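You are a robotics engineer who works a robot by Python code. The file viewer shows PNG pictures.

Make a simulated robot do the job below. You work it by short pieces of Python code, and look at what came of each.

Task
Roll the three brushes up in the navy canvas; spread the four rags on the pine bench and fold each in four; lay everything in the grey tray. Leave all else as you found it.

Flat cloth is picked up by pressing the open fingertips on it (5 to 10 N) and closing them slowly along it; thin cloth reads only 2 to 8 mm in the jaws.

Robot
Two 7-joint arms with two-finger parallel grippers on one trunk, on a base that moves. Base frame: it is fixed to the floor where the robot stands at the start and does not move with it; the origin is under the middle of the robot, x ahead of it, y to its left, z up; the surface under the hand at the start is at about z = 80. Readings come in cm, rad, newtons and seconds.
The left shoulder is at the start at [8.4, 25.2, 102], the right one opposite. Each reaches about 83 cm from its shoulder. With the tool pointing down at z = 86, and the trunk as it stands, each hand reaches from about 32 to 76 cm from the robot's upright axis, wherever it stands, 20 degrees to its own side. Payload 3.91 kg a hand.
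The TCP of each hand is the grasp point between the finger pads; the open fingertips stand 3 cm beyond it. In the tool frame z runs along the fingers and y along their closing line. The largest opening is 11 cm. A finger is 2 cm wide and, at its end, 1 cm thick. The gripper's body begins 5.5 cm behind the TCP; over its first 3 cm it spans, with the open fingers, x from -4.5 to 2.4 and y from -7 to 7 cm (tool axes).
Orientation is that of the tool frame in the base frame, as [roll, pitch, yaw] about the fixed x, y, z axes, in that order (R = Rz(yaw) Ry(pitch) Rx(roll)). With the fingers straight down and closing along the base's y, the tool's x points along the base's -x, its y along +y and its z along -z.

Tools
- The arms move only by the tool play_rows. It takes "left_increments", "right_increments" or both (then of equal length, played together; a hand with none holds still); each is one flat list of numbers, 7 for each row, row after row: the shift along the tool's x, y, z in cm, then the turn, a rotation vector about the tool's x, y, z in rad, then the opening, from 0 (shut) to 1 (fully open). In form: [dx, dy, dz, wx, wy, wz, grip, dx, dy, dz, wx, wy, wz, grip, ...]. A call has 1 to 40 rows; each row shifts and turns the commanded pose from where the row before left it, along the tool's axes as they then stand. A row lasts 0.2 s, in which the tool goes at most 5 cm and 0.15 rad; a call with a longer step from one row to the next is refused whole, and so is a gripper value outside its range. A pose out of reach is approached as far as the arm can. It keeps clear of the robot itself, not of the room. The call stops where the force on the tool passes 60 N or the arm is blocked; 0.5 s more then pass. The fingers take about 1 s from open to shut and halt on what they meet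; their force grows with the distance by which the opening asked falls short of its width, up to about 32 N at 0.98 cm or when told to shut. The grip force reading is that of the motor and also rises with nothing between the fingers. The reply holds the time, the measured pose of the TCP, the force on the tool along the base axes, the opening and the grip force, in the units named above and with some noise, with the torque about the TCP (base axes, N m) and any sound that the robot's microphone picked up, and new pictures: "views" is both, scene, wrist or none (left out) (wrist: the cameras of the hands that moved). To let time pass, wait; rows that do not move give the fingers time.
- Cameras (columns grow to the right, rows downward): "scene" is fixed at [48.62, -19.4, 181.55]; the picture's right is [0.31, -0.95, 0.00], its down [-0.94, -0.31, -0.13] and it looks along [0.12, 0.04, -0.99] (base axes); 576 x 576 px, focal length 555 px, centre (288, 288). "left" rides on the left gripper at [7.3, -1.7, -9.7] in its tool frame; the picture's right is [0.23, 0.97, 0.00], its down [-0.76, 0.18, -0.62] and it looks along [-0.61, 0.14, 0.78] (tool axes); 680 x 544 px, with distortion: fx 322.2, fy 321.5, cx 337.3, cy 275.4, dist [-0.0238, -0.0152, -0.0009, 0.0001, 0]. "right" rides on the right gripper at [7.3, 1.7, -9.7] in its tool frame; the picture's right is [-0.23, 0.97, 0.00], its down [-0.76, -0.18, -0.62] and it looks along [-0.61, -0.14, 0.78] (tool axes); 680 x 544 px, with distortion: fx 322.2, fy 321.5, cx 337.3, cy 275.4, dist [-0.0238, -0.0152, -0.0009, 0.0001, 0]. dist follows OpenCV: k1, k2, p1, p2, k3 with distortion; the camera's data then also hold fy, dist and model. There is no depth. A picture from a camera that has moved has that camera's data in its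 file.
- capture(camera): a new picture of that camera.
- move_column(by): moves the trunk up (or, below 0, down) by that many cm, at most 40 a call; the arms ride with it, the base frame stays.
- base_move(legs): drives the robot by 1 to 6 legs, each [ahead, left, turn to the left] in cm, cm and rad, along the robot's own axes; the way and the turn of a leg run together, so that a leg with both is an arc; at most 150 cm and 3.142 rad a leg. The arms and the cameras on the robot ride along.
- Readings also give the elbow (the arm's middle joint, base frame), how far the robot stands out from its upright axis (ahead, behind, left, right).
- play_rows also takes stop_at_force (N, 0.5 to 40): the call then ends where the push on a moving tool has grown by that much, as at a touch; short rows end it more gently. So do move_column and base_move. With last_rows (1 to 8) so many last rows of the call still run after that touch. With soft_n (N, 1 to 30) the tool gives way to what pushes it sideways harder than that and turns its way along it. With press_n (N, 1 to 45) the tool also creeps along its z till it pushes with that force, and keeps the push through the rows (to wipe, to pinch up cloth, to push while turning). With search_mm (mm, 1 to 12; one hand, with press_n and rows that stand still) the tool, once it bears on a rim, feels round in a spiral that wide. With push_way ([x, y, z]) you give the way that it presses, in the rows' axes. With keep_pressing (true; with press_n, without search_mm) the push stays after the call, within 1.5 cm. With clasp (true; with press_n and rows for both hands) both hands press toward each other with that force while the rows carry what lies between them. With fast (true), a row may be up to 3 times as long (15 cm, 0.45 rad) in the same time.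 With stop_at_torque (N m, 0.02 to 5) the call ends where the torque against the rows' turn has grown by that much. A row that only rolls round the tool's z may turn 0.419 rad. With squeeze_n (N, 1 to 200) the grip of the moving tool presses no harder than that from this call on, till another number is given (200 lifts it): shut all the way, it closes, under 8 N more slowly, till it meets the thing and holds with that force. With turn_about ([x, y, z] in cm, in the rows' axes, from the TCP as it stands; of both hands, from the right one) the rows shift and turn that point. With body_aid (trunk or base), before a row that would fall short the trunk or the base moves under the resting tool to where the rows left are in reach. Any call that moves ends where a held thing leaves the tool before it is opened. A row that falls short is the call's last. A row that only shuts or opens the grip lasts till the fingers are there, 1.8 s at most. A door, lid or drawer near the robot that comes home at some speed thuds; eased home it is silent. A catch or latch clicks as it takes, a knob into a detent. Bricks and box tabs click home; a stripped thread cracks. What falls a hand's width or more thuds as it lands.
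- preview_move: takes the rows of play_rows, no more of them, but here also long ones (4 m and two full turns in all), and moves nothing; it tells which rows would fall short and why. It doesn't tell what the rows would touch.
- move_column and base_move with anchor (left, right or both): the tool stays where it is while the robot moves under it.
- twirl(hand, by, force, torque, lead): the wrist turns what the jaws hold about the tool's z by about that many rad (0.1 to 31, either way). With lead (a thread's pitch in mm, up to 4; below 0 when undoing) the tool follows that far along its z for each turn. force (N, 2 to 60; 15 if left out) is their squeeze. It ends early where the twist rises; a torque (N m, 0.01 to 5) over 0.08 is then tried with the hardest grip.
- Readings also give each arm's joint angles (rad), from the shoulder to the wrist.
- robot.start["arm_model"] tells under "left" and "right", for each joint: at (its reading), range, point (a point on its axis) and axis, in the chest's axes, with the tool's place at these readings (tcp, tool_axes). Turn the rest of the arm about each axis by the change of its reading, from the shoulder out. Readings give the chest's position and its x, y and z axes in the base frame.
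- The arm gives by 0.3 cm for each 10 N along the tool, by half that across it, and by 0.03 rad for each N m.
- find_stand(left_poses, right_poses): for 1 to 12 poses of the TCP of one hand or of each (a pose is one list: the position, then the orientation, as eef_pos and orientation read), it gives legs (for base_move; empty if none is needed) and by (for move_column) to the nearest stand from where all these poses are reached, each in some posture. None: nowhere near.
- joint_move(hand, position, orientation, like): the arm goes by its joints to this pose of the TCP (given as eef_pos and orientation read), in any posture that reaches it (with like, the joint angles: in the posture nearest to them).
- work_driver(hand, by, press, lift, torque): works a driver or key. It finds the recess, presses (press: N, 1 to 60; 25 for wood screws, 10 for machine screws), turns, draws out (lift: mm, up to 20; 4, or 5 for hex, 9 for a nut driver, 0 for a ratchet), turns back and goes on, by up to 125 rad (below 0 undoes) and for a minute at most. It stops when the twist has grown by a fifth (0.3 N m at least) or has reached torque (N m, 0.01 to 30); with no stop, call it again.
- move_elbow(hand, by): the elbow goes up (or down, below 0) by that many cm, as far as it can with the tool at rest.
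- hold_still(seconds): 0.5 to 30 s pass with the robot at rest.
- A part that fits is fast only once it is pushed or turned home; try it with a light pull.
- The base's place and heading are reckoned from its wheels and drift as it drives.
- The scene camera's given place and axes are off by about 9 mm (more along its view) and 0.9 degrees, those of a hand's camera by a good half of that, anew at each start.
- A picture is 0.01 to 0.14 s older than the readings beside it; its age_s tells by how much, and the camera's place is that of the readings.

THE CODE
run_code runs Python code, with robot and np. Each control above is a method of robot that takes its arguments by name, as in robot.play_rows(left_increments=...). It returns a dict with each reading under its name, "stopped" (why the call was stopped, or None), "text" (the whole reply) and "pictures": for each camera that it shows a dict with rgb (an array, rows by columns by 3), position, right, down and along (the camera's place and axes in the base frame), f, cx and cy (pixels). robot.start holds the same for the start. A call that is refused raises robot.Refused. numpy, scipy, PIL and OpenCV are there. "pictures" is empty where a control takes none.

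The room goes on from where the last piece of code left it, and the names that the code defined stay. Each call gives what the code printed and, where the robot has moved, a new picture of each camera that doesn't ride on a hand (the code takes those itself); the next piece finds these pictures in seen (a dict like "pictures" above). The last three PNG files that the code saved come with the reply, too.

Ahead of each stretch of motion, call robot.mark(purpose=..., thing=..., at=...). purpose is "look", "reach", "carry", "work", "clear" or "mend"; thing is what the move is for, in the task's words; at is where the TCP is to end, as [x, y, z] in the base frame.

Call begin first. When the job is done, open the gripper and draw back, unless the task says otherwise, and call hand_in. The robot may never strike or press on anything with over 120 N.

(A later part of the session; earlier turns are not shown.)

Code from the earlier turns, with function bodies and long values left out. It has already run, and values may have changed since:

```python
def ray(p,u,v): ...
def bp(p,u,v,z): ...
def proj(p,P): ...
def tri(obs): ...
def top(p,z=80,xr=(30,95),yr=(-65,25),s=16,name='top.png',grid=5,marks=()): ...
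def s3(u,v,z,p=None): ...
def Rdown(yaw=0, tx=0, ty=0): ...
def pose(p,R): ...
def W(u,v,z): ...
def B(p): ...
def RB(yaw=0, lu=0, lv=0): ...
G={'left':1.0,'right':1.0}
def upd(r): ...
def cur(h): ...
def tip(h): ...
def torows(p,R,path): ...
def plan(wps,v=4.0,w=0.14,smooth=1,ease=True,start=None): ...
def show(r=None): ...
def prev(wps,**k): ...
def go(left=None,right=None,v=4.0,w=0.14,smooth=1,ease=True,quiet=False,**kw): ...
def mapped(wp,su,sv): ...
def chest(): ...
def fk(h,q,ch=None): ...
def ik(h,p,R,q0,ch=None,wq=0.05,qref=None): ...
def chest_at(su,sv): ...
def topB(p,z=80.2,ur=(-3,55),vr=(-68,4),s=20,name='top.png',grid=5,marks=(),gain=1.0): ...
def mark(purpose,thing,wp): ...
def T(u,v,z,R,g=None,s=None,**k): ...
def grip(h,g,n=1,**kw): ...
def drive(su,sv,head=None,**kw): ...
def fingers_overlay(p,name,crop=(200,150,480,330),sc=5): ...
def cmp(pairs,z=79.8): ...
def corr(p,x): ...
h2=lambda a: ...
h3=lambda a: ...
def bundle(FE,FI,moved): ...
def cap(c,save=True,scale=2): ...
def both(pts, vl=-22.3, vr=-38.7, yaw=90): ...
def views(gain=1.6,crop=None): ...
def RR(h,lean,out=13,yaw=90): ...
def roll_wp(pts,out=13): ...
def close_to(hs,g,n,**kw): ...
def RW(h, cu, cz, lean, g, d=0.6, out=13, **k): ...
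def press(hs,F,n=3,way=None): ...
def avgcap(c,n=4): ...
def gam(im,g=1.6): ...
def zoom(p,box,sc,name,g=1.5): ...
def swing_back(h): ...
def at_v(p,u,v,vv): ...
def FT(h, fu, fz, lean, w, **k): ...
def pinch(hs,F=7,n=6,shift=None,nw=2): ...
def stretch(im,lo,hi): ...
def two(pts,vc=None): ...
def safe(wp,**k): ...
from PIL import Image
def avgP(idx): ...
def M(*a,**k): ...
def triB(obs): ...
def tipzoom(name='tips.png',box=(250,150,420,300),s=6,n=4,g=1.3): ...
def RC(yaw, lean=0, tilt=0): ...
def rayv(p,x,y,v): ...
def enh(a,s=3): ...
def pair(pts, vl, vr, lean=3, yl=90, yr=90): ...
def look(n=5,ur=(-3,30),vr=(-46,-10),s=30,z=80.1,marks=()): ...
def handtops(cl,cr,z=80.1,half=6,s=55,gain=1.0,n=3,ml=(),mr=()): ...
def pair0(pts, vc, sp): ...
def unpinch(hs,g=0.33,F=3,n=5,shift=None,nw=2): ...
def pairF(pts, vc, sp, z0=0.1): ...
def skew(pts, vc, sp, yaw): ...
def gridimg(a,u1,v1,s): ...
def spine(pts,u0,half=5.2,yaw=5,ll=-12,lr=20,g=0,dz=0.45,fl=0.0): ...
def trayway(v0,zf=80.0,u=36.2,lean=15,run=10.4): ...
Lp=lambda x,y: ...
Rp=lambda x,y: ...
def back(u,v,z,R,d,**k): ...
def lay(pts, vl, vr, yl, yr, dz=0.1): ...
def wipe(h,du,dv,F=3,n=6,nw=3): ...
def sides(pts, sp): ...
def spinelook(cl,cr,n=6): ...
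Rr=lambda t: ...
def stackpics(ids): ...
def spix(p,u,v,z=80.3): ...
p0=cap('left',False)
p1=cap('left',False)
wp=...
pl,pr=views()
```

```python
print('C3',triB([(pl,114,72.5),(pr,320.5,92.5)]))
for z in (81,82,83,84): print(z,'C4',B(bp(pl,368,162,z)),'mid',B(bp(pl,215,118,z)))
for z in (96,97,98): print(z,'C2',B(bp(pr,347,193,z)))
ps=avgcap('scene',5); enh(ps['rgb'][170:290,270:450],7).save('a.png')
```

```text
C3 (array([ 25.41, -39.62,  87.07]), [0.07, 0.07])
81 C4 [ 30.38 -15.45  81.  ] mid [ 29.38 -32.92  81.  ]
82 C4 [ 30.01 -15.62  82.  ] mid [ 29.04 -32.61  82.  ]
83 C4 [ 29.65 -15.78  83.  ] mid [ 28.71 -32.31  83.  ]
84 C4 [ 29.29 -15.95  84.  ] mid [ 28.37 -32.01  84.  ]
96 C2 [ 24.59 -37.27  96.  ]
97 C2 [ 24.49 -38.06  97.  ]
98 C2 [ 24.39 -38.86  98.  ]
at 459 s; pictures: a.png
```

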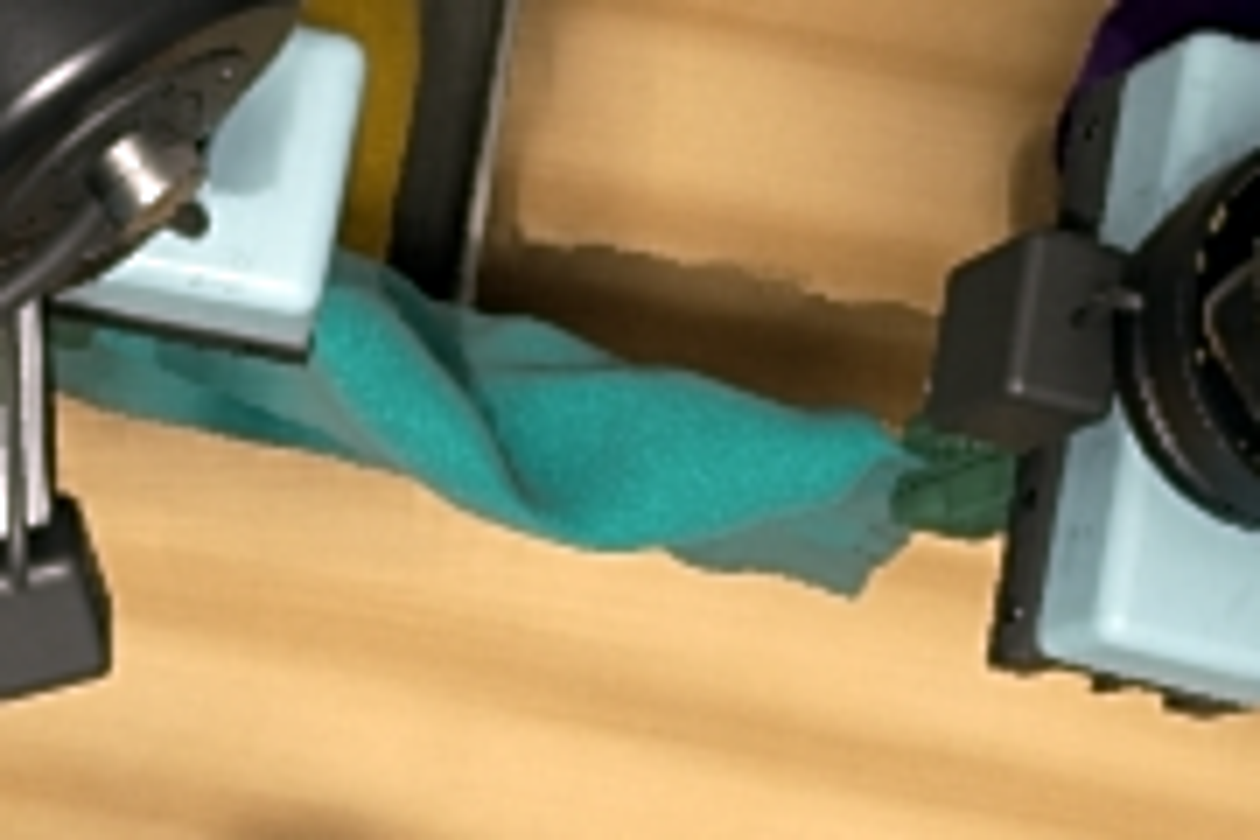

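```python
wp={'left':[T(24.3,-19.6,103,RC(0,2),g=0,s=2),T(22,-19.5,99.5,RC(0,0),g=0,s=2),T(14.5,-19.5,91.5,RC(0,-2),g=0,s=2.8),T(8.2,-19.5,85.8,RC(0,-3),g=0,s=2.5)],
    'right':[T(27.3,-38.1,98,RB(90,0,-14),g=0),T(26.5,-37.7,94.5,RB(90,5,-14),g=0),T(19.7,-37.9,89.5,RB(90,18,-14),g=0),T(12.8,-38.2,87,RB(90,32,-14),g=0)]}
for a,b in zip(wp['left'],wp['right']): print(np.linalg.norm((a['p']+a['R'].apply([0,0,3]))-(b['p']+b['R'].apply([0,0,3]))))
mark('work','teal rag',wp['left'][-1])
safe(wp)
pl,pr=views()
look(ur=(-3,32),vr=(-46,-10),s=30)
```

```text
19.39716474127082
19.403350226185168
19.22498374511667
19.294817957161456
L tip [  8.22 -19.46  85.8 ] F [-0.4, 0.4, 0.1] w 0.22 gf 32.2 q [ 2.36  0.54 -1.58  1.95 -1.35  1.59 -1.73] elb [  1.  10. 107.]
R tip [ 12.77 -38.23  86.98] F [0.1, -0.1, -0.4] w 0.24 gf 23.9 q [ 2.11  0.42 -1.34  1.35  2.08 -1.86 -0.51] elb [  4. -65. 100.]
t 462.2 stopped None
  > left joints allow a turn about the tool's z of: [1.222, -4.887]
  > right joints allow a turn about the tool's z of: [4.014, -2.443]
at 462 s; pictures: scene, hands.png, top.png
```

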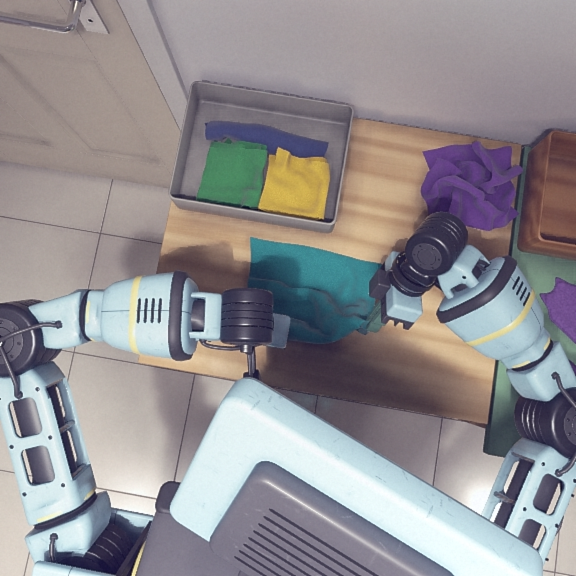

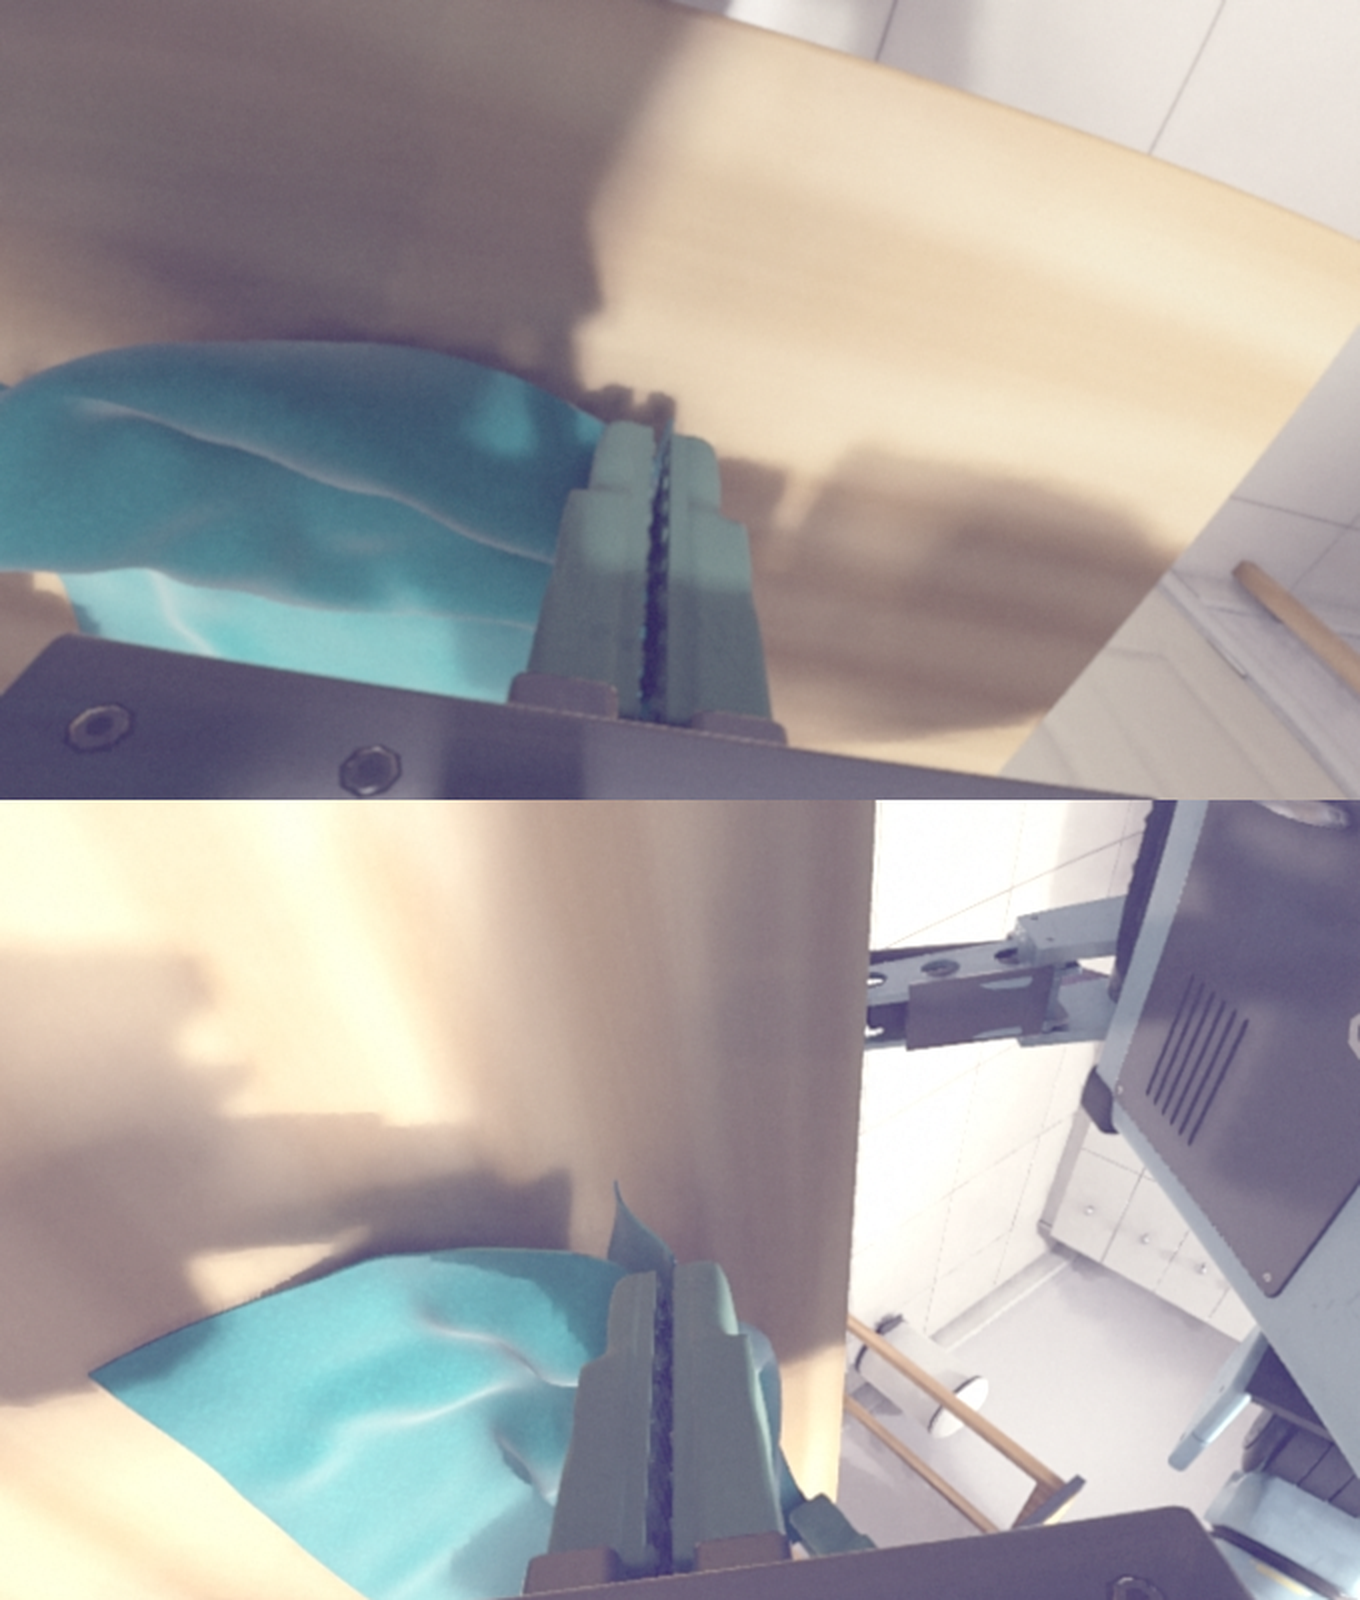

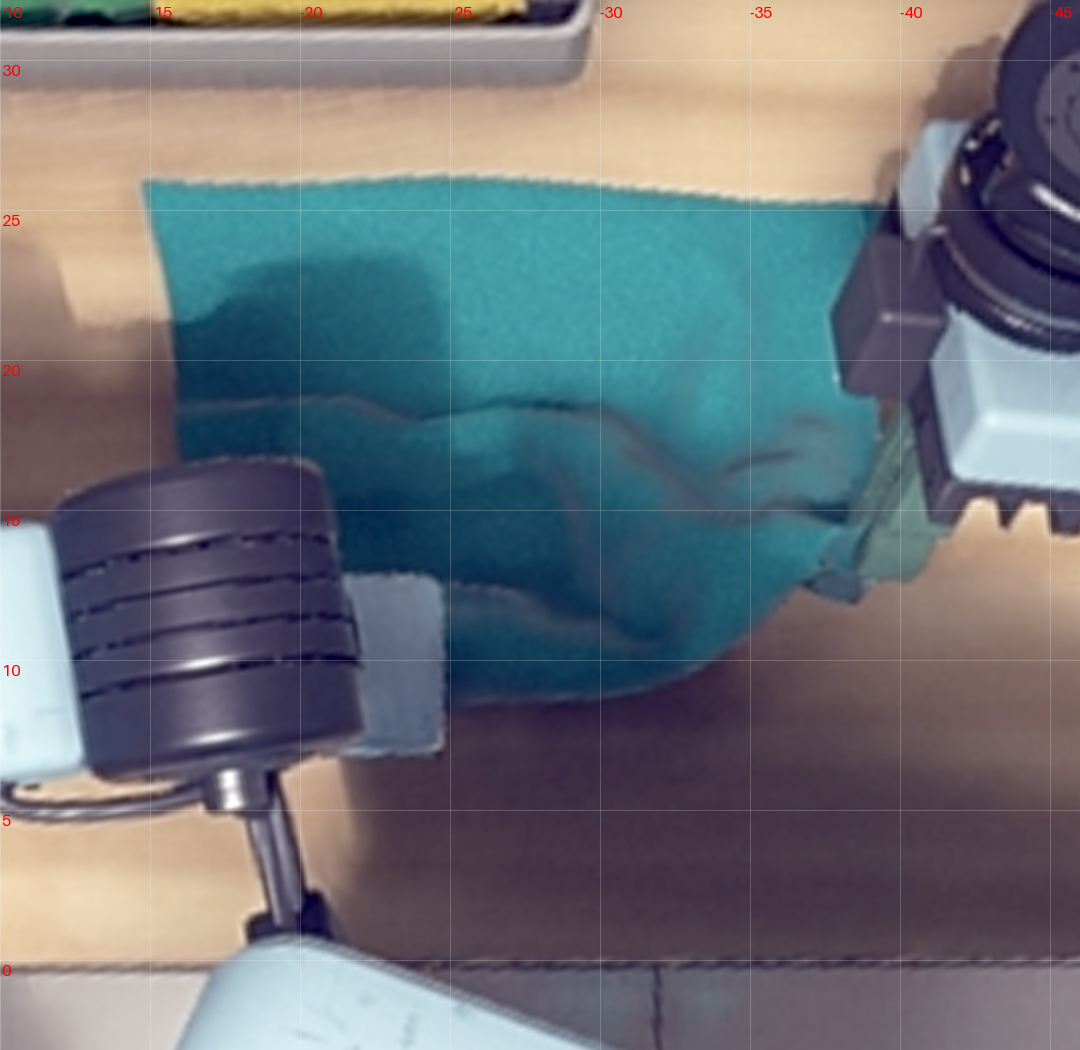

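```python
ps=avgcap('scene',5)
print('C2',triB([(pr,308,191),(ps,*proj(ps,W(11.9,-38.5,80.1)))]))
print('C3',B(bp(pr,45,288,80.1)))
wp={'left':[T(8.2,-19.5,84.5,RC(0,-3),g=0,s=1.2),T(8.2,-19.5,83.5,RC(0,-3),g=0,s=1.2),T(8.2,-19.5,83,RC(0,-3),g=0,s=1.2)],
    'right':[T(12.6,-38.2,85.3,RB(90,32,-14),g=0,s=1.2),T(13.8,-37.9,83.6,RB(90,26,-14),g=0,s=1.2),T(15,-37.7,82,RB(90,16,-12),g=0,s=1.2)]}
print(prev(wp))
```

```text
C2 (array([ 11.65, -38.31,  82.19]), [0.11, 0.11])
C3 [ 25.12 -39.24  80.1 ]
every row is in reach
at 462 s; pictures: scene
```

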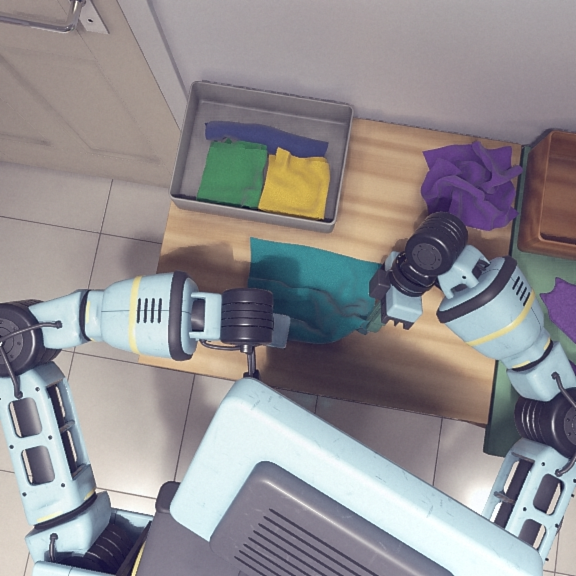

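```python
wp={'left':[T(6.8,-19.5,84.3,RC(0,-3),g=0,s=1.3),T(6.8,-19.5,83.8,RC(0,-3),g=0,s=1.2),T(7,-19.5,83.2,RC(0,-3),g=0,s=1.2),T(7.2,-19.5,83,RC(0,-3),g=0,s=1.2)],
    'right':[T(10.7,-38.3,85.3,RB(90,34,-14),g=0,s=1.3),T(11.4,-38.2,84.2,RB(90,32,-14),g=0,s=1),T(13,-38,82.9,RB(90,25,-14),g=0,s=1),T(13.8,-37.8,81.8,RB(90,16,-12),g=0,s=1)]}
mark('work','teal rag',wp['right'][-1])
safe(wp)
pl,pr=views()
look(ur=(-3,32),vr=(-46,-10),s=30)
```

```text
L tip [  7.21 -19.55  83.  ] F [-0.2, 0.3, 0.4] w 0.22 gf 32.1 q [ 2.31  0.55 -1.61  2.   -1.41  1.55 -1.7 ] elb [  2.  11. 105.]
R tip [ 13.88 -37.81  81.76] F [-0.1, -0.1, -0.3] w 0.24 gf 24.3 q [ 2.07  0.49 -1.4   1.57  1.82 -1.64 -0.47] elb [  3. -68.  99.]
t 465.0 stopped None
  > left joints allow a turn about the tool's z of: [1.222, -4.887]
  > right joints allow a turn about the tool's z of: [4.014, -2.443]
at 465 s; pictures: scene, hands.png, top.png
```

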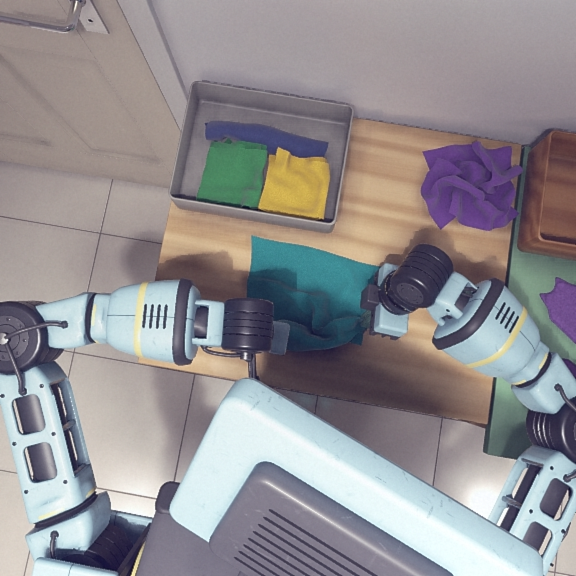

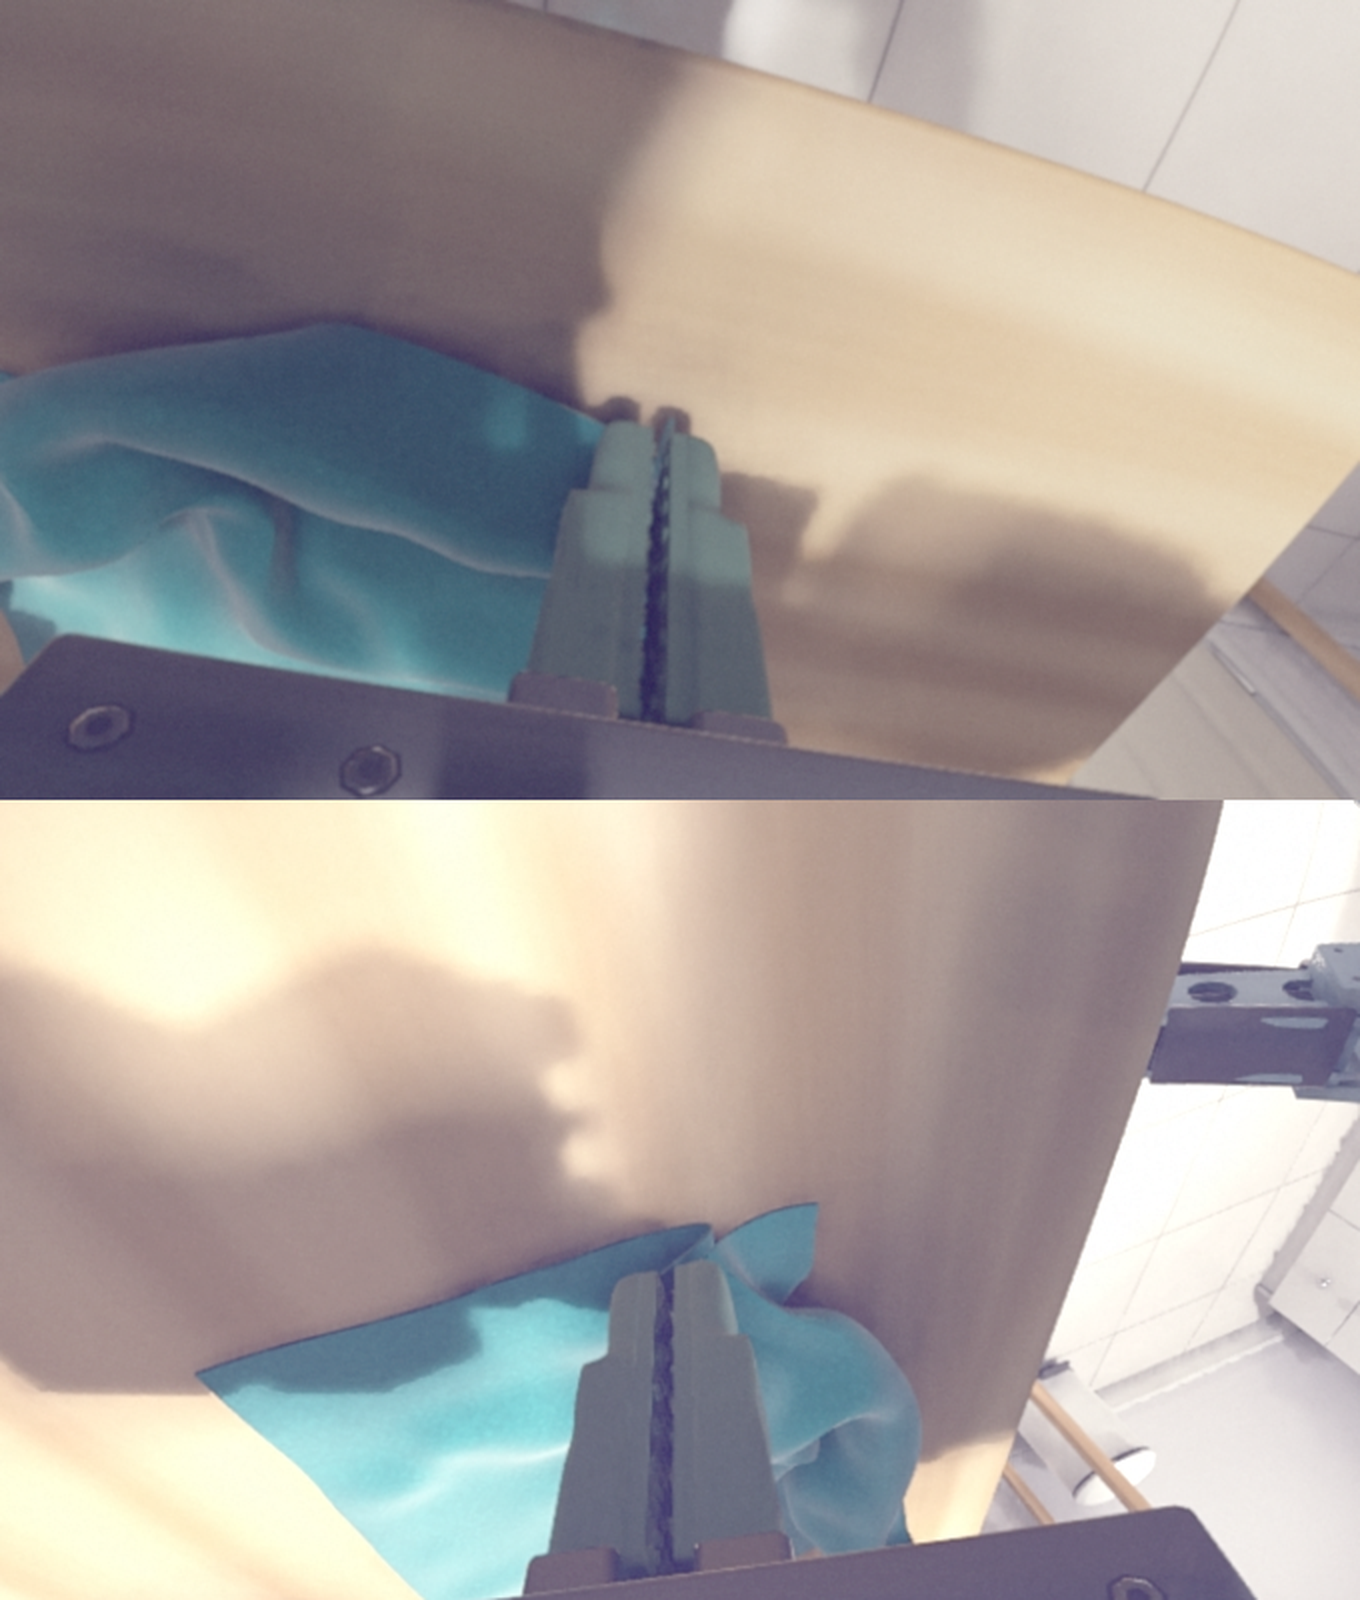

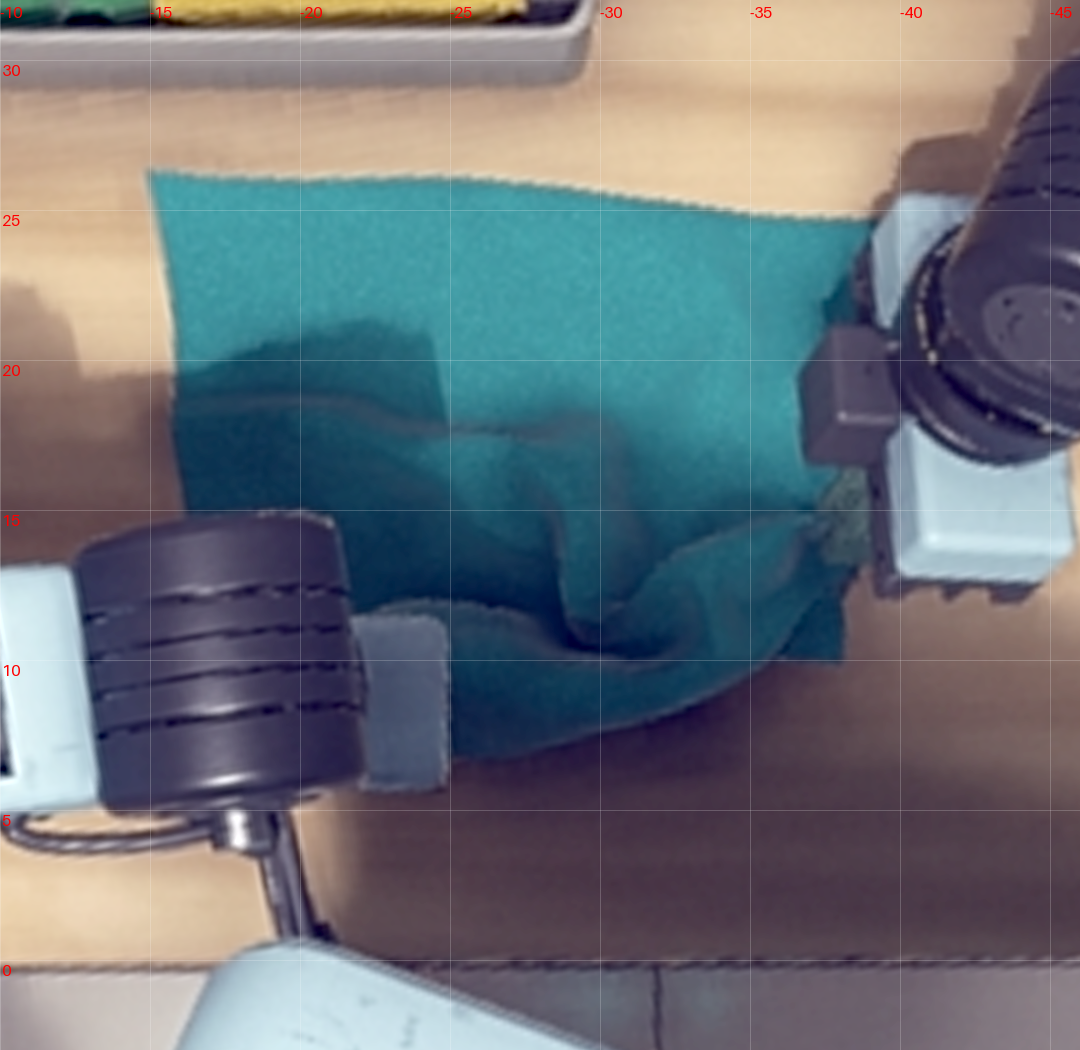

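```python
wp={'right':[T(13.8,-37.9,81.9,RB(90,14,-12),g=0.17,n=3),T(13.6,-39.3,84.3,RB(90,8,-8),g=0.17,s=1.8),T(10.6,-38.6,83.6,RB(88,0,-3),g=0.0,s=1.6)]}
mark('reach','teal rag',wp['right'][-1])
safe(wp)
pl,pr=views()
handtops(None,(11,-37),z=80.1,half=7,s=70,gain=2.2,n=6)
look(ur=(-3,32),vr=(-46,-10),s=30)
```

```text
L tip [  7.22 -19.54  83.01] F [-0.4, 0.2, 0.5] w 0.22 gf 32.3 q [ 2.31  0.55 -1.61  2.   -1.41  1.55 -1.7 ] elb [  2.  11. 105.]
R tip [ 10.6  -38.59  83.66] F [0.1, 0.1, -0.3] w 0.0 gf 25.2 q [ 2.18  0.54 -1.46  1.92  1.62 -1.63 -0.14] elb [  2. -69. 102.]
t 467.5 stopped None
  > right joints allow a turn about the tool's z of: [3.142, -2.793]
at 467 s; pictures: scene, hands.png, ht.png, top.png
```

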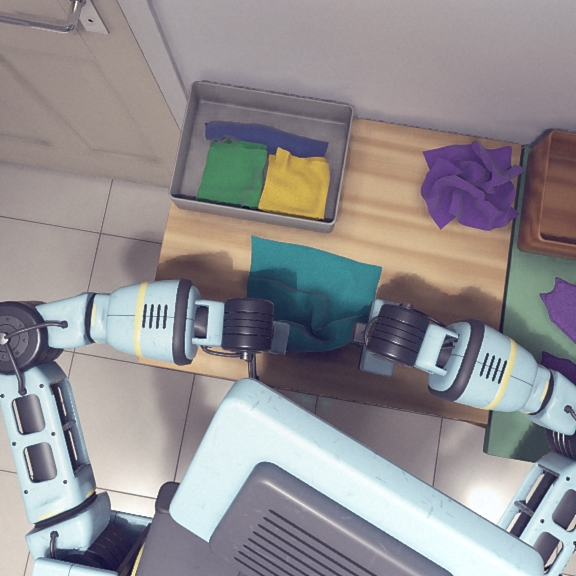

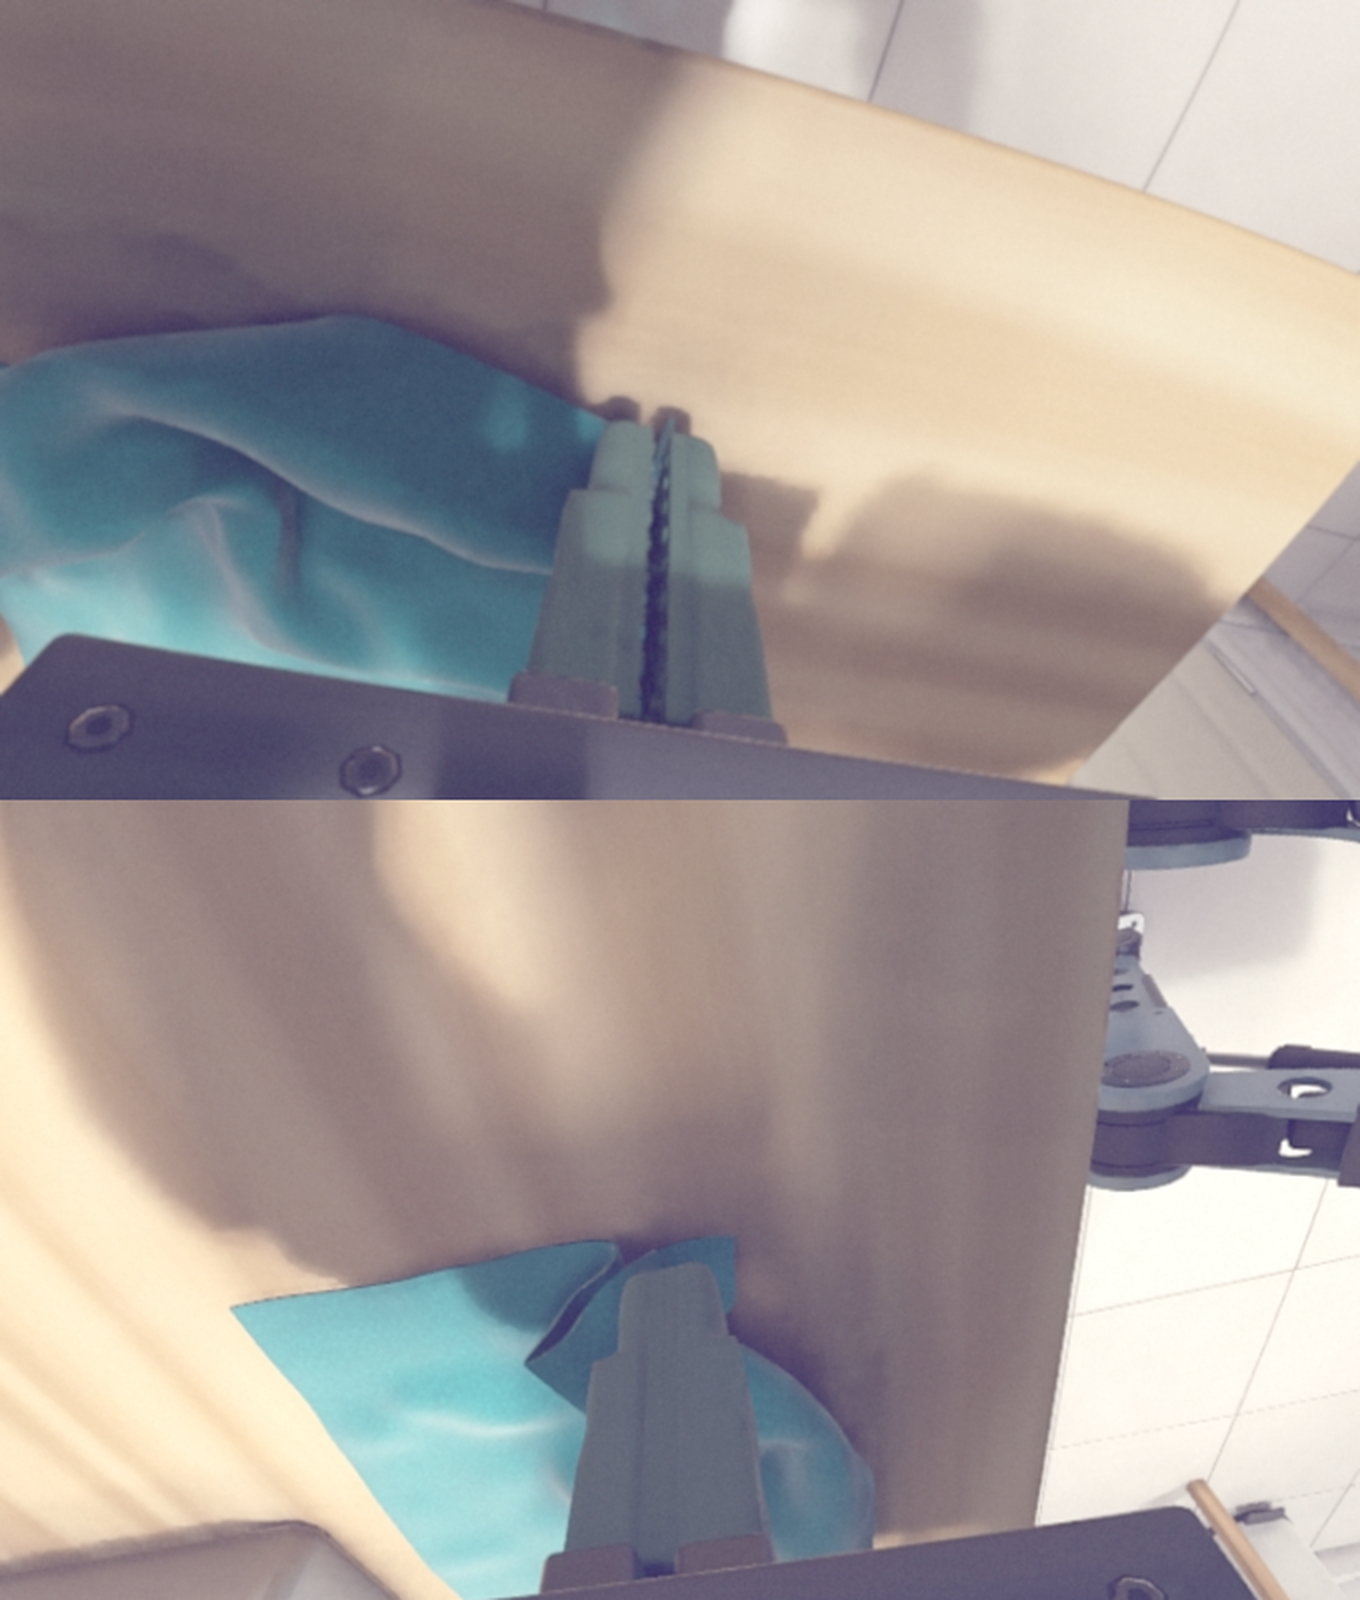

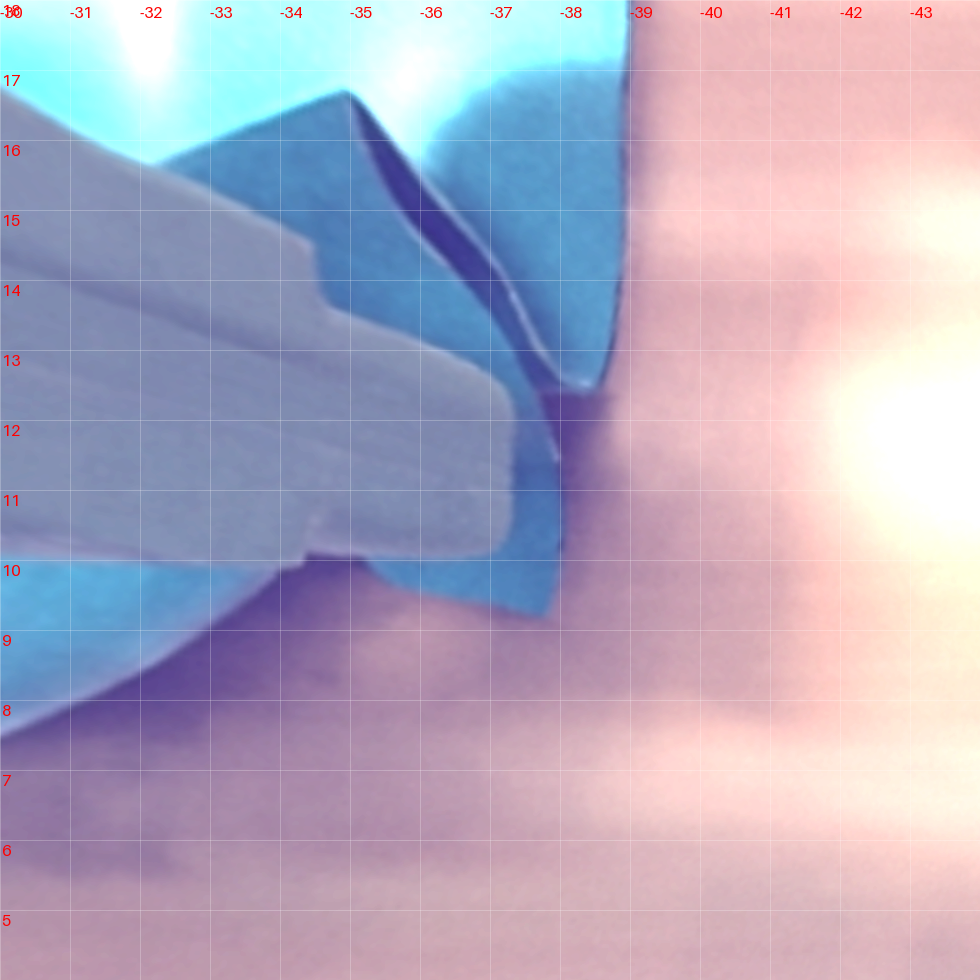

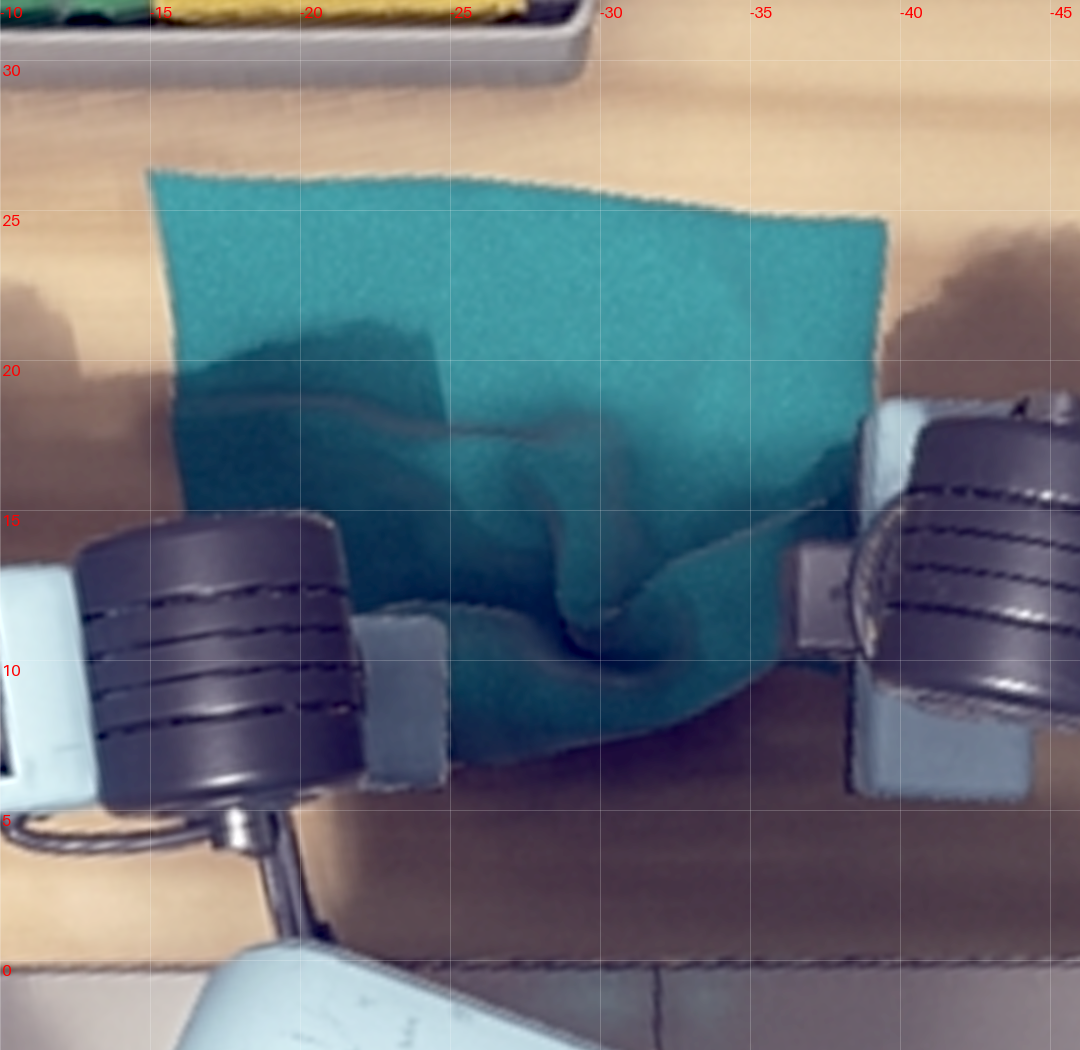

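```python
wp={'right':[T(10.0,-37.6,81.6,RB(88,0,-1),g=0,s=1.6),T(10.1,-37.25,80.45,RB(88,0,0),g=0,s=1)],
    'left':[T(6.9,-19.4,81.6,RC(0,-2),g=0),T(6.5,-19.3,80.35,RC(-1,0),g=0)]}
mark('reach','teal rag',wp['right'][-1])
safe(wp)
def wipe2(D,F=3,n=8,nw=3):
    a={}
    for h,(du,dv) in D.items():
        d=cur(h)[1].inv().apply(W(du,dv,0)-W(0,0,0))/n
        a[h+'_increments']=[0,0,0,0,0,0,float(G[h])]*nw+[float(d[0]),float(d[1]),0,0,0,0,float(G[h])]*n
    r=upd(robot.play_rows(**a,press_n=F)); show(r); return r
mark('work','teal rag',W(1.9,-37.1,83))
wipe2({'right':(-8.2,0.1),'left':(-3.7,1.0)},F=4,n=9,nw=3)
pl,pr=views()
look(ur=(-3,32),vr=(-46,-10),s=30)
```

```text
L tip [  6.5  -19.29  80.35] F [-0.2, 0.1, 0.2] w 0.22 gf 32.0 q [ 2.29  0.56 -1.67  2.07 -1.51  1.49 -1.67] elb [  1.  11. 105.]
R tip [ 10.02 -37.27  80.46] F [-0.1, -0.1, -0.1] w 0.0 gf 25.3 q [ 2.14  0.48 -1.51  1.91  1.56 -1.62 -0.1 ] elb [  3. -67. 101.]
t 469.1 stopped None
  > left joints allow a turn about the tool's z of: [1.222, -4.712]
  > right joints allow a turn about the tool's z of: [2.967, -2.793]
L tip [  2.78 -18.31  79.93] F [1.0, -0.3, 4.9] w 0.22 gf 32.2 q [ 2.28  0.61 -1.67  2.22 -1.53  1.49 -1.57] elb [  1.  12. 104.]
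R tip [  1.92 -37.21  80.18] F [1.4, 0.3, 4.8] w 0.0 gf 24.8 q [ 2.12  0.5  -1.5   2.2   1.55 -1.63  0.16] elb [  3. -68. 100.]
t 471.9 stopped None
  > left joints allow a turn about the tool's z of: [1.396, -4.538]
  > right joints allow a turn about the tool's z of: [2.793, -3.142]
at 472 s; pictures: scene, hands.png, top.png
```

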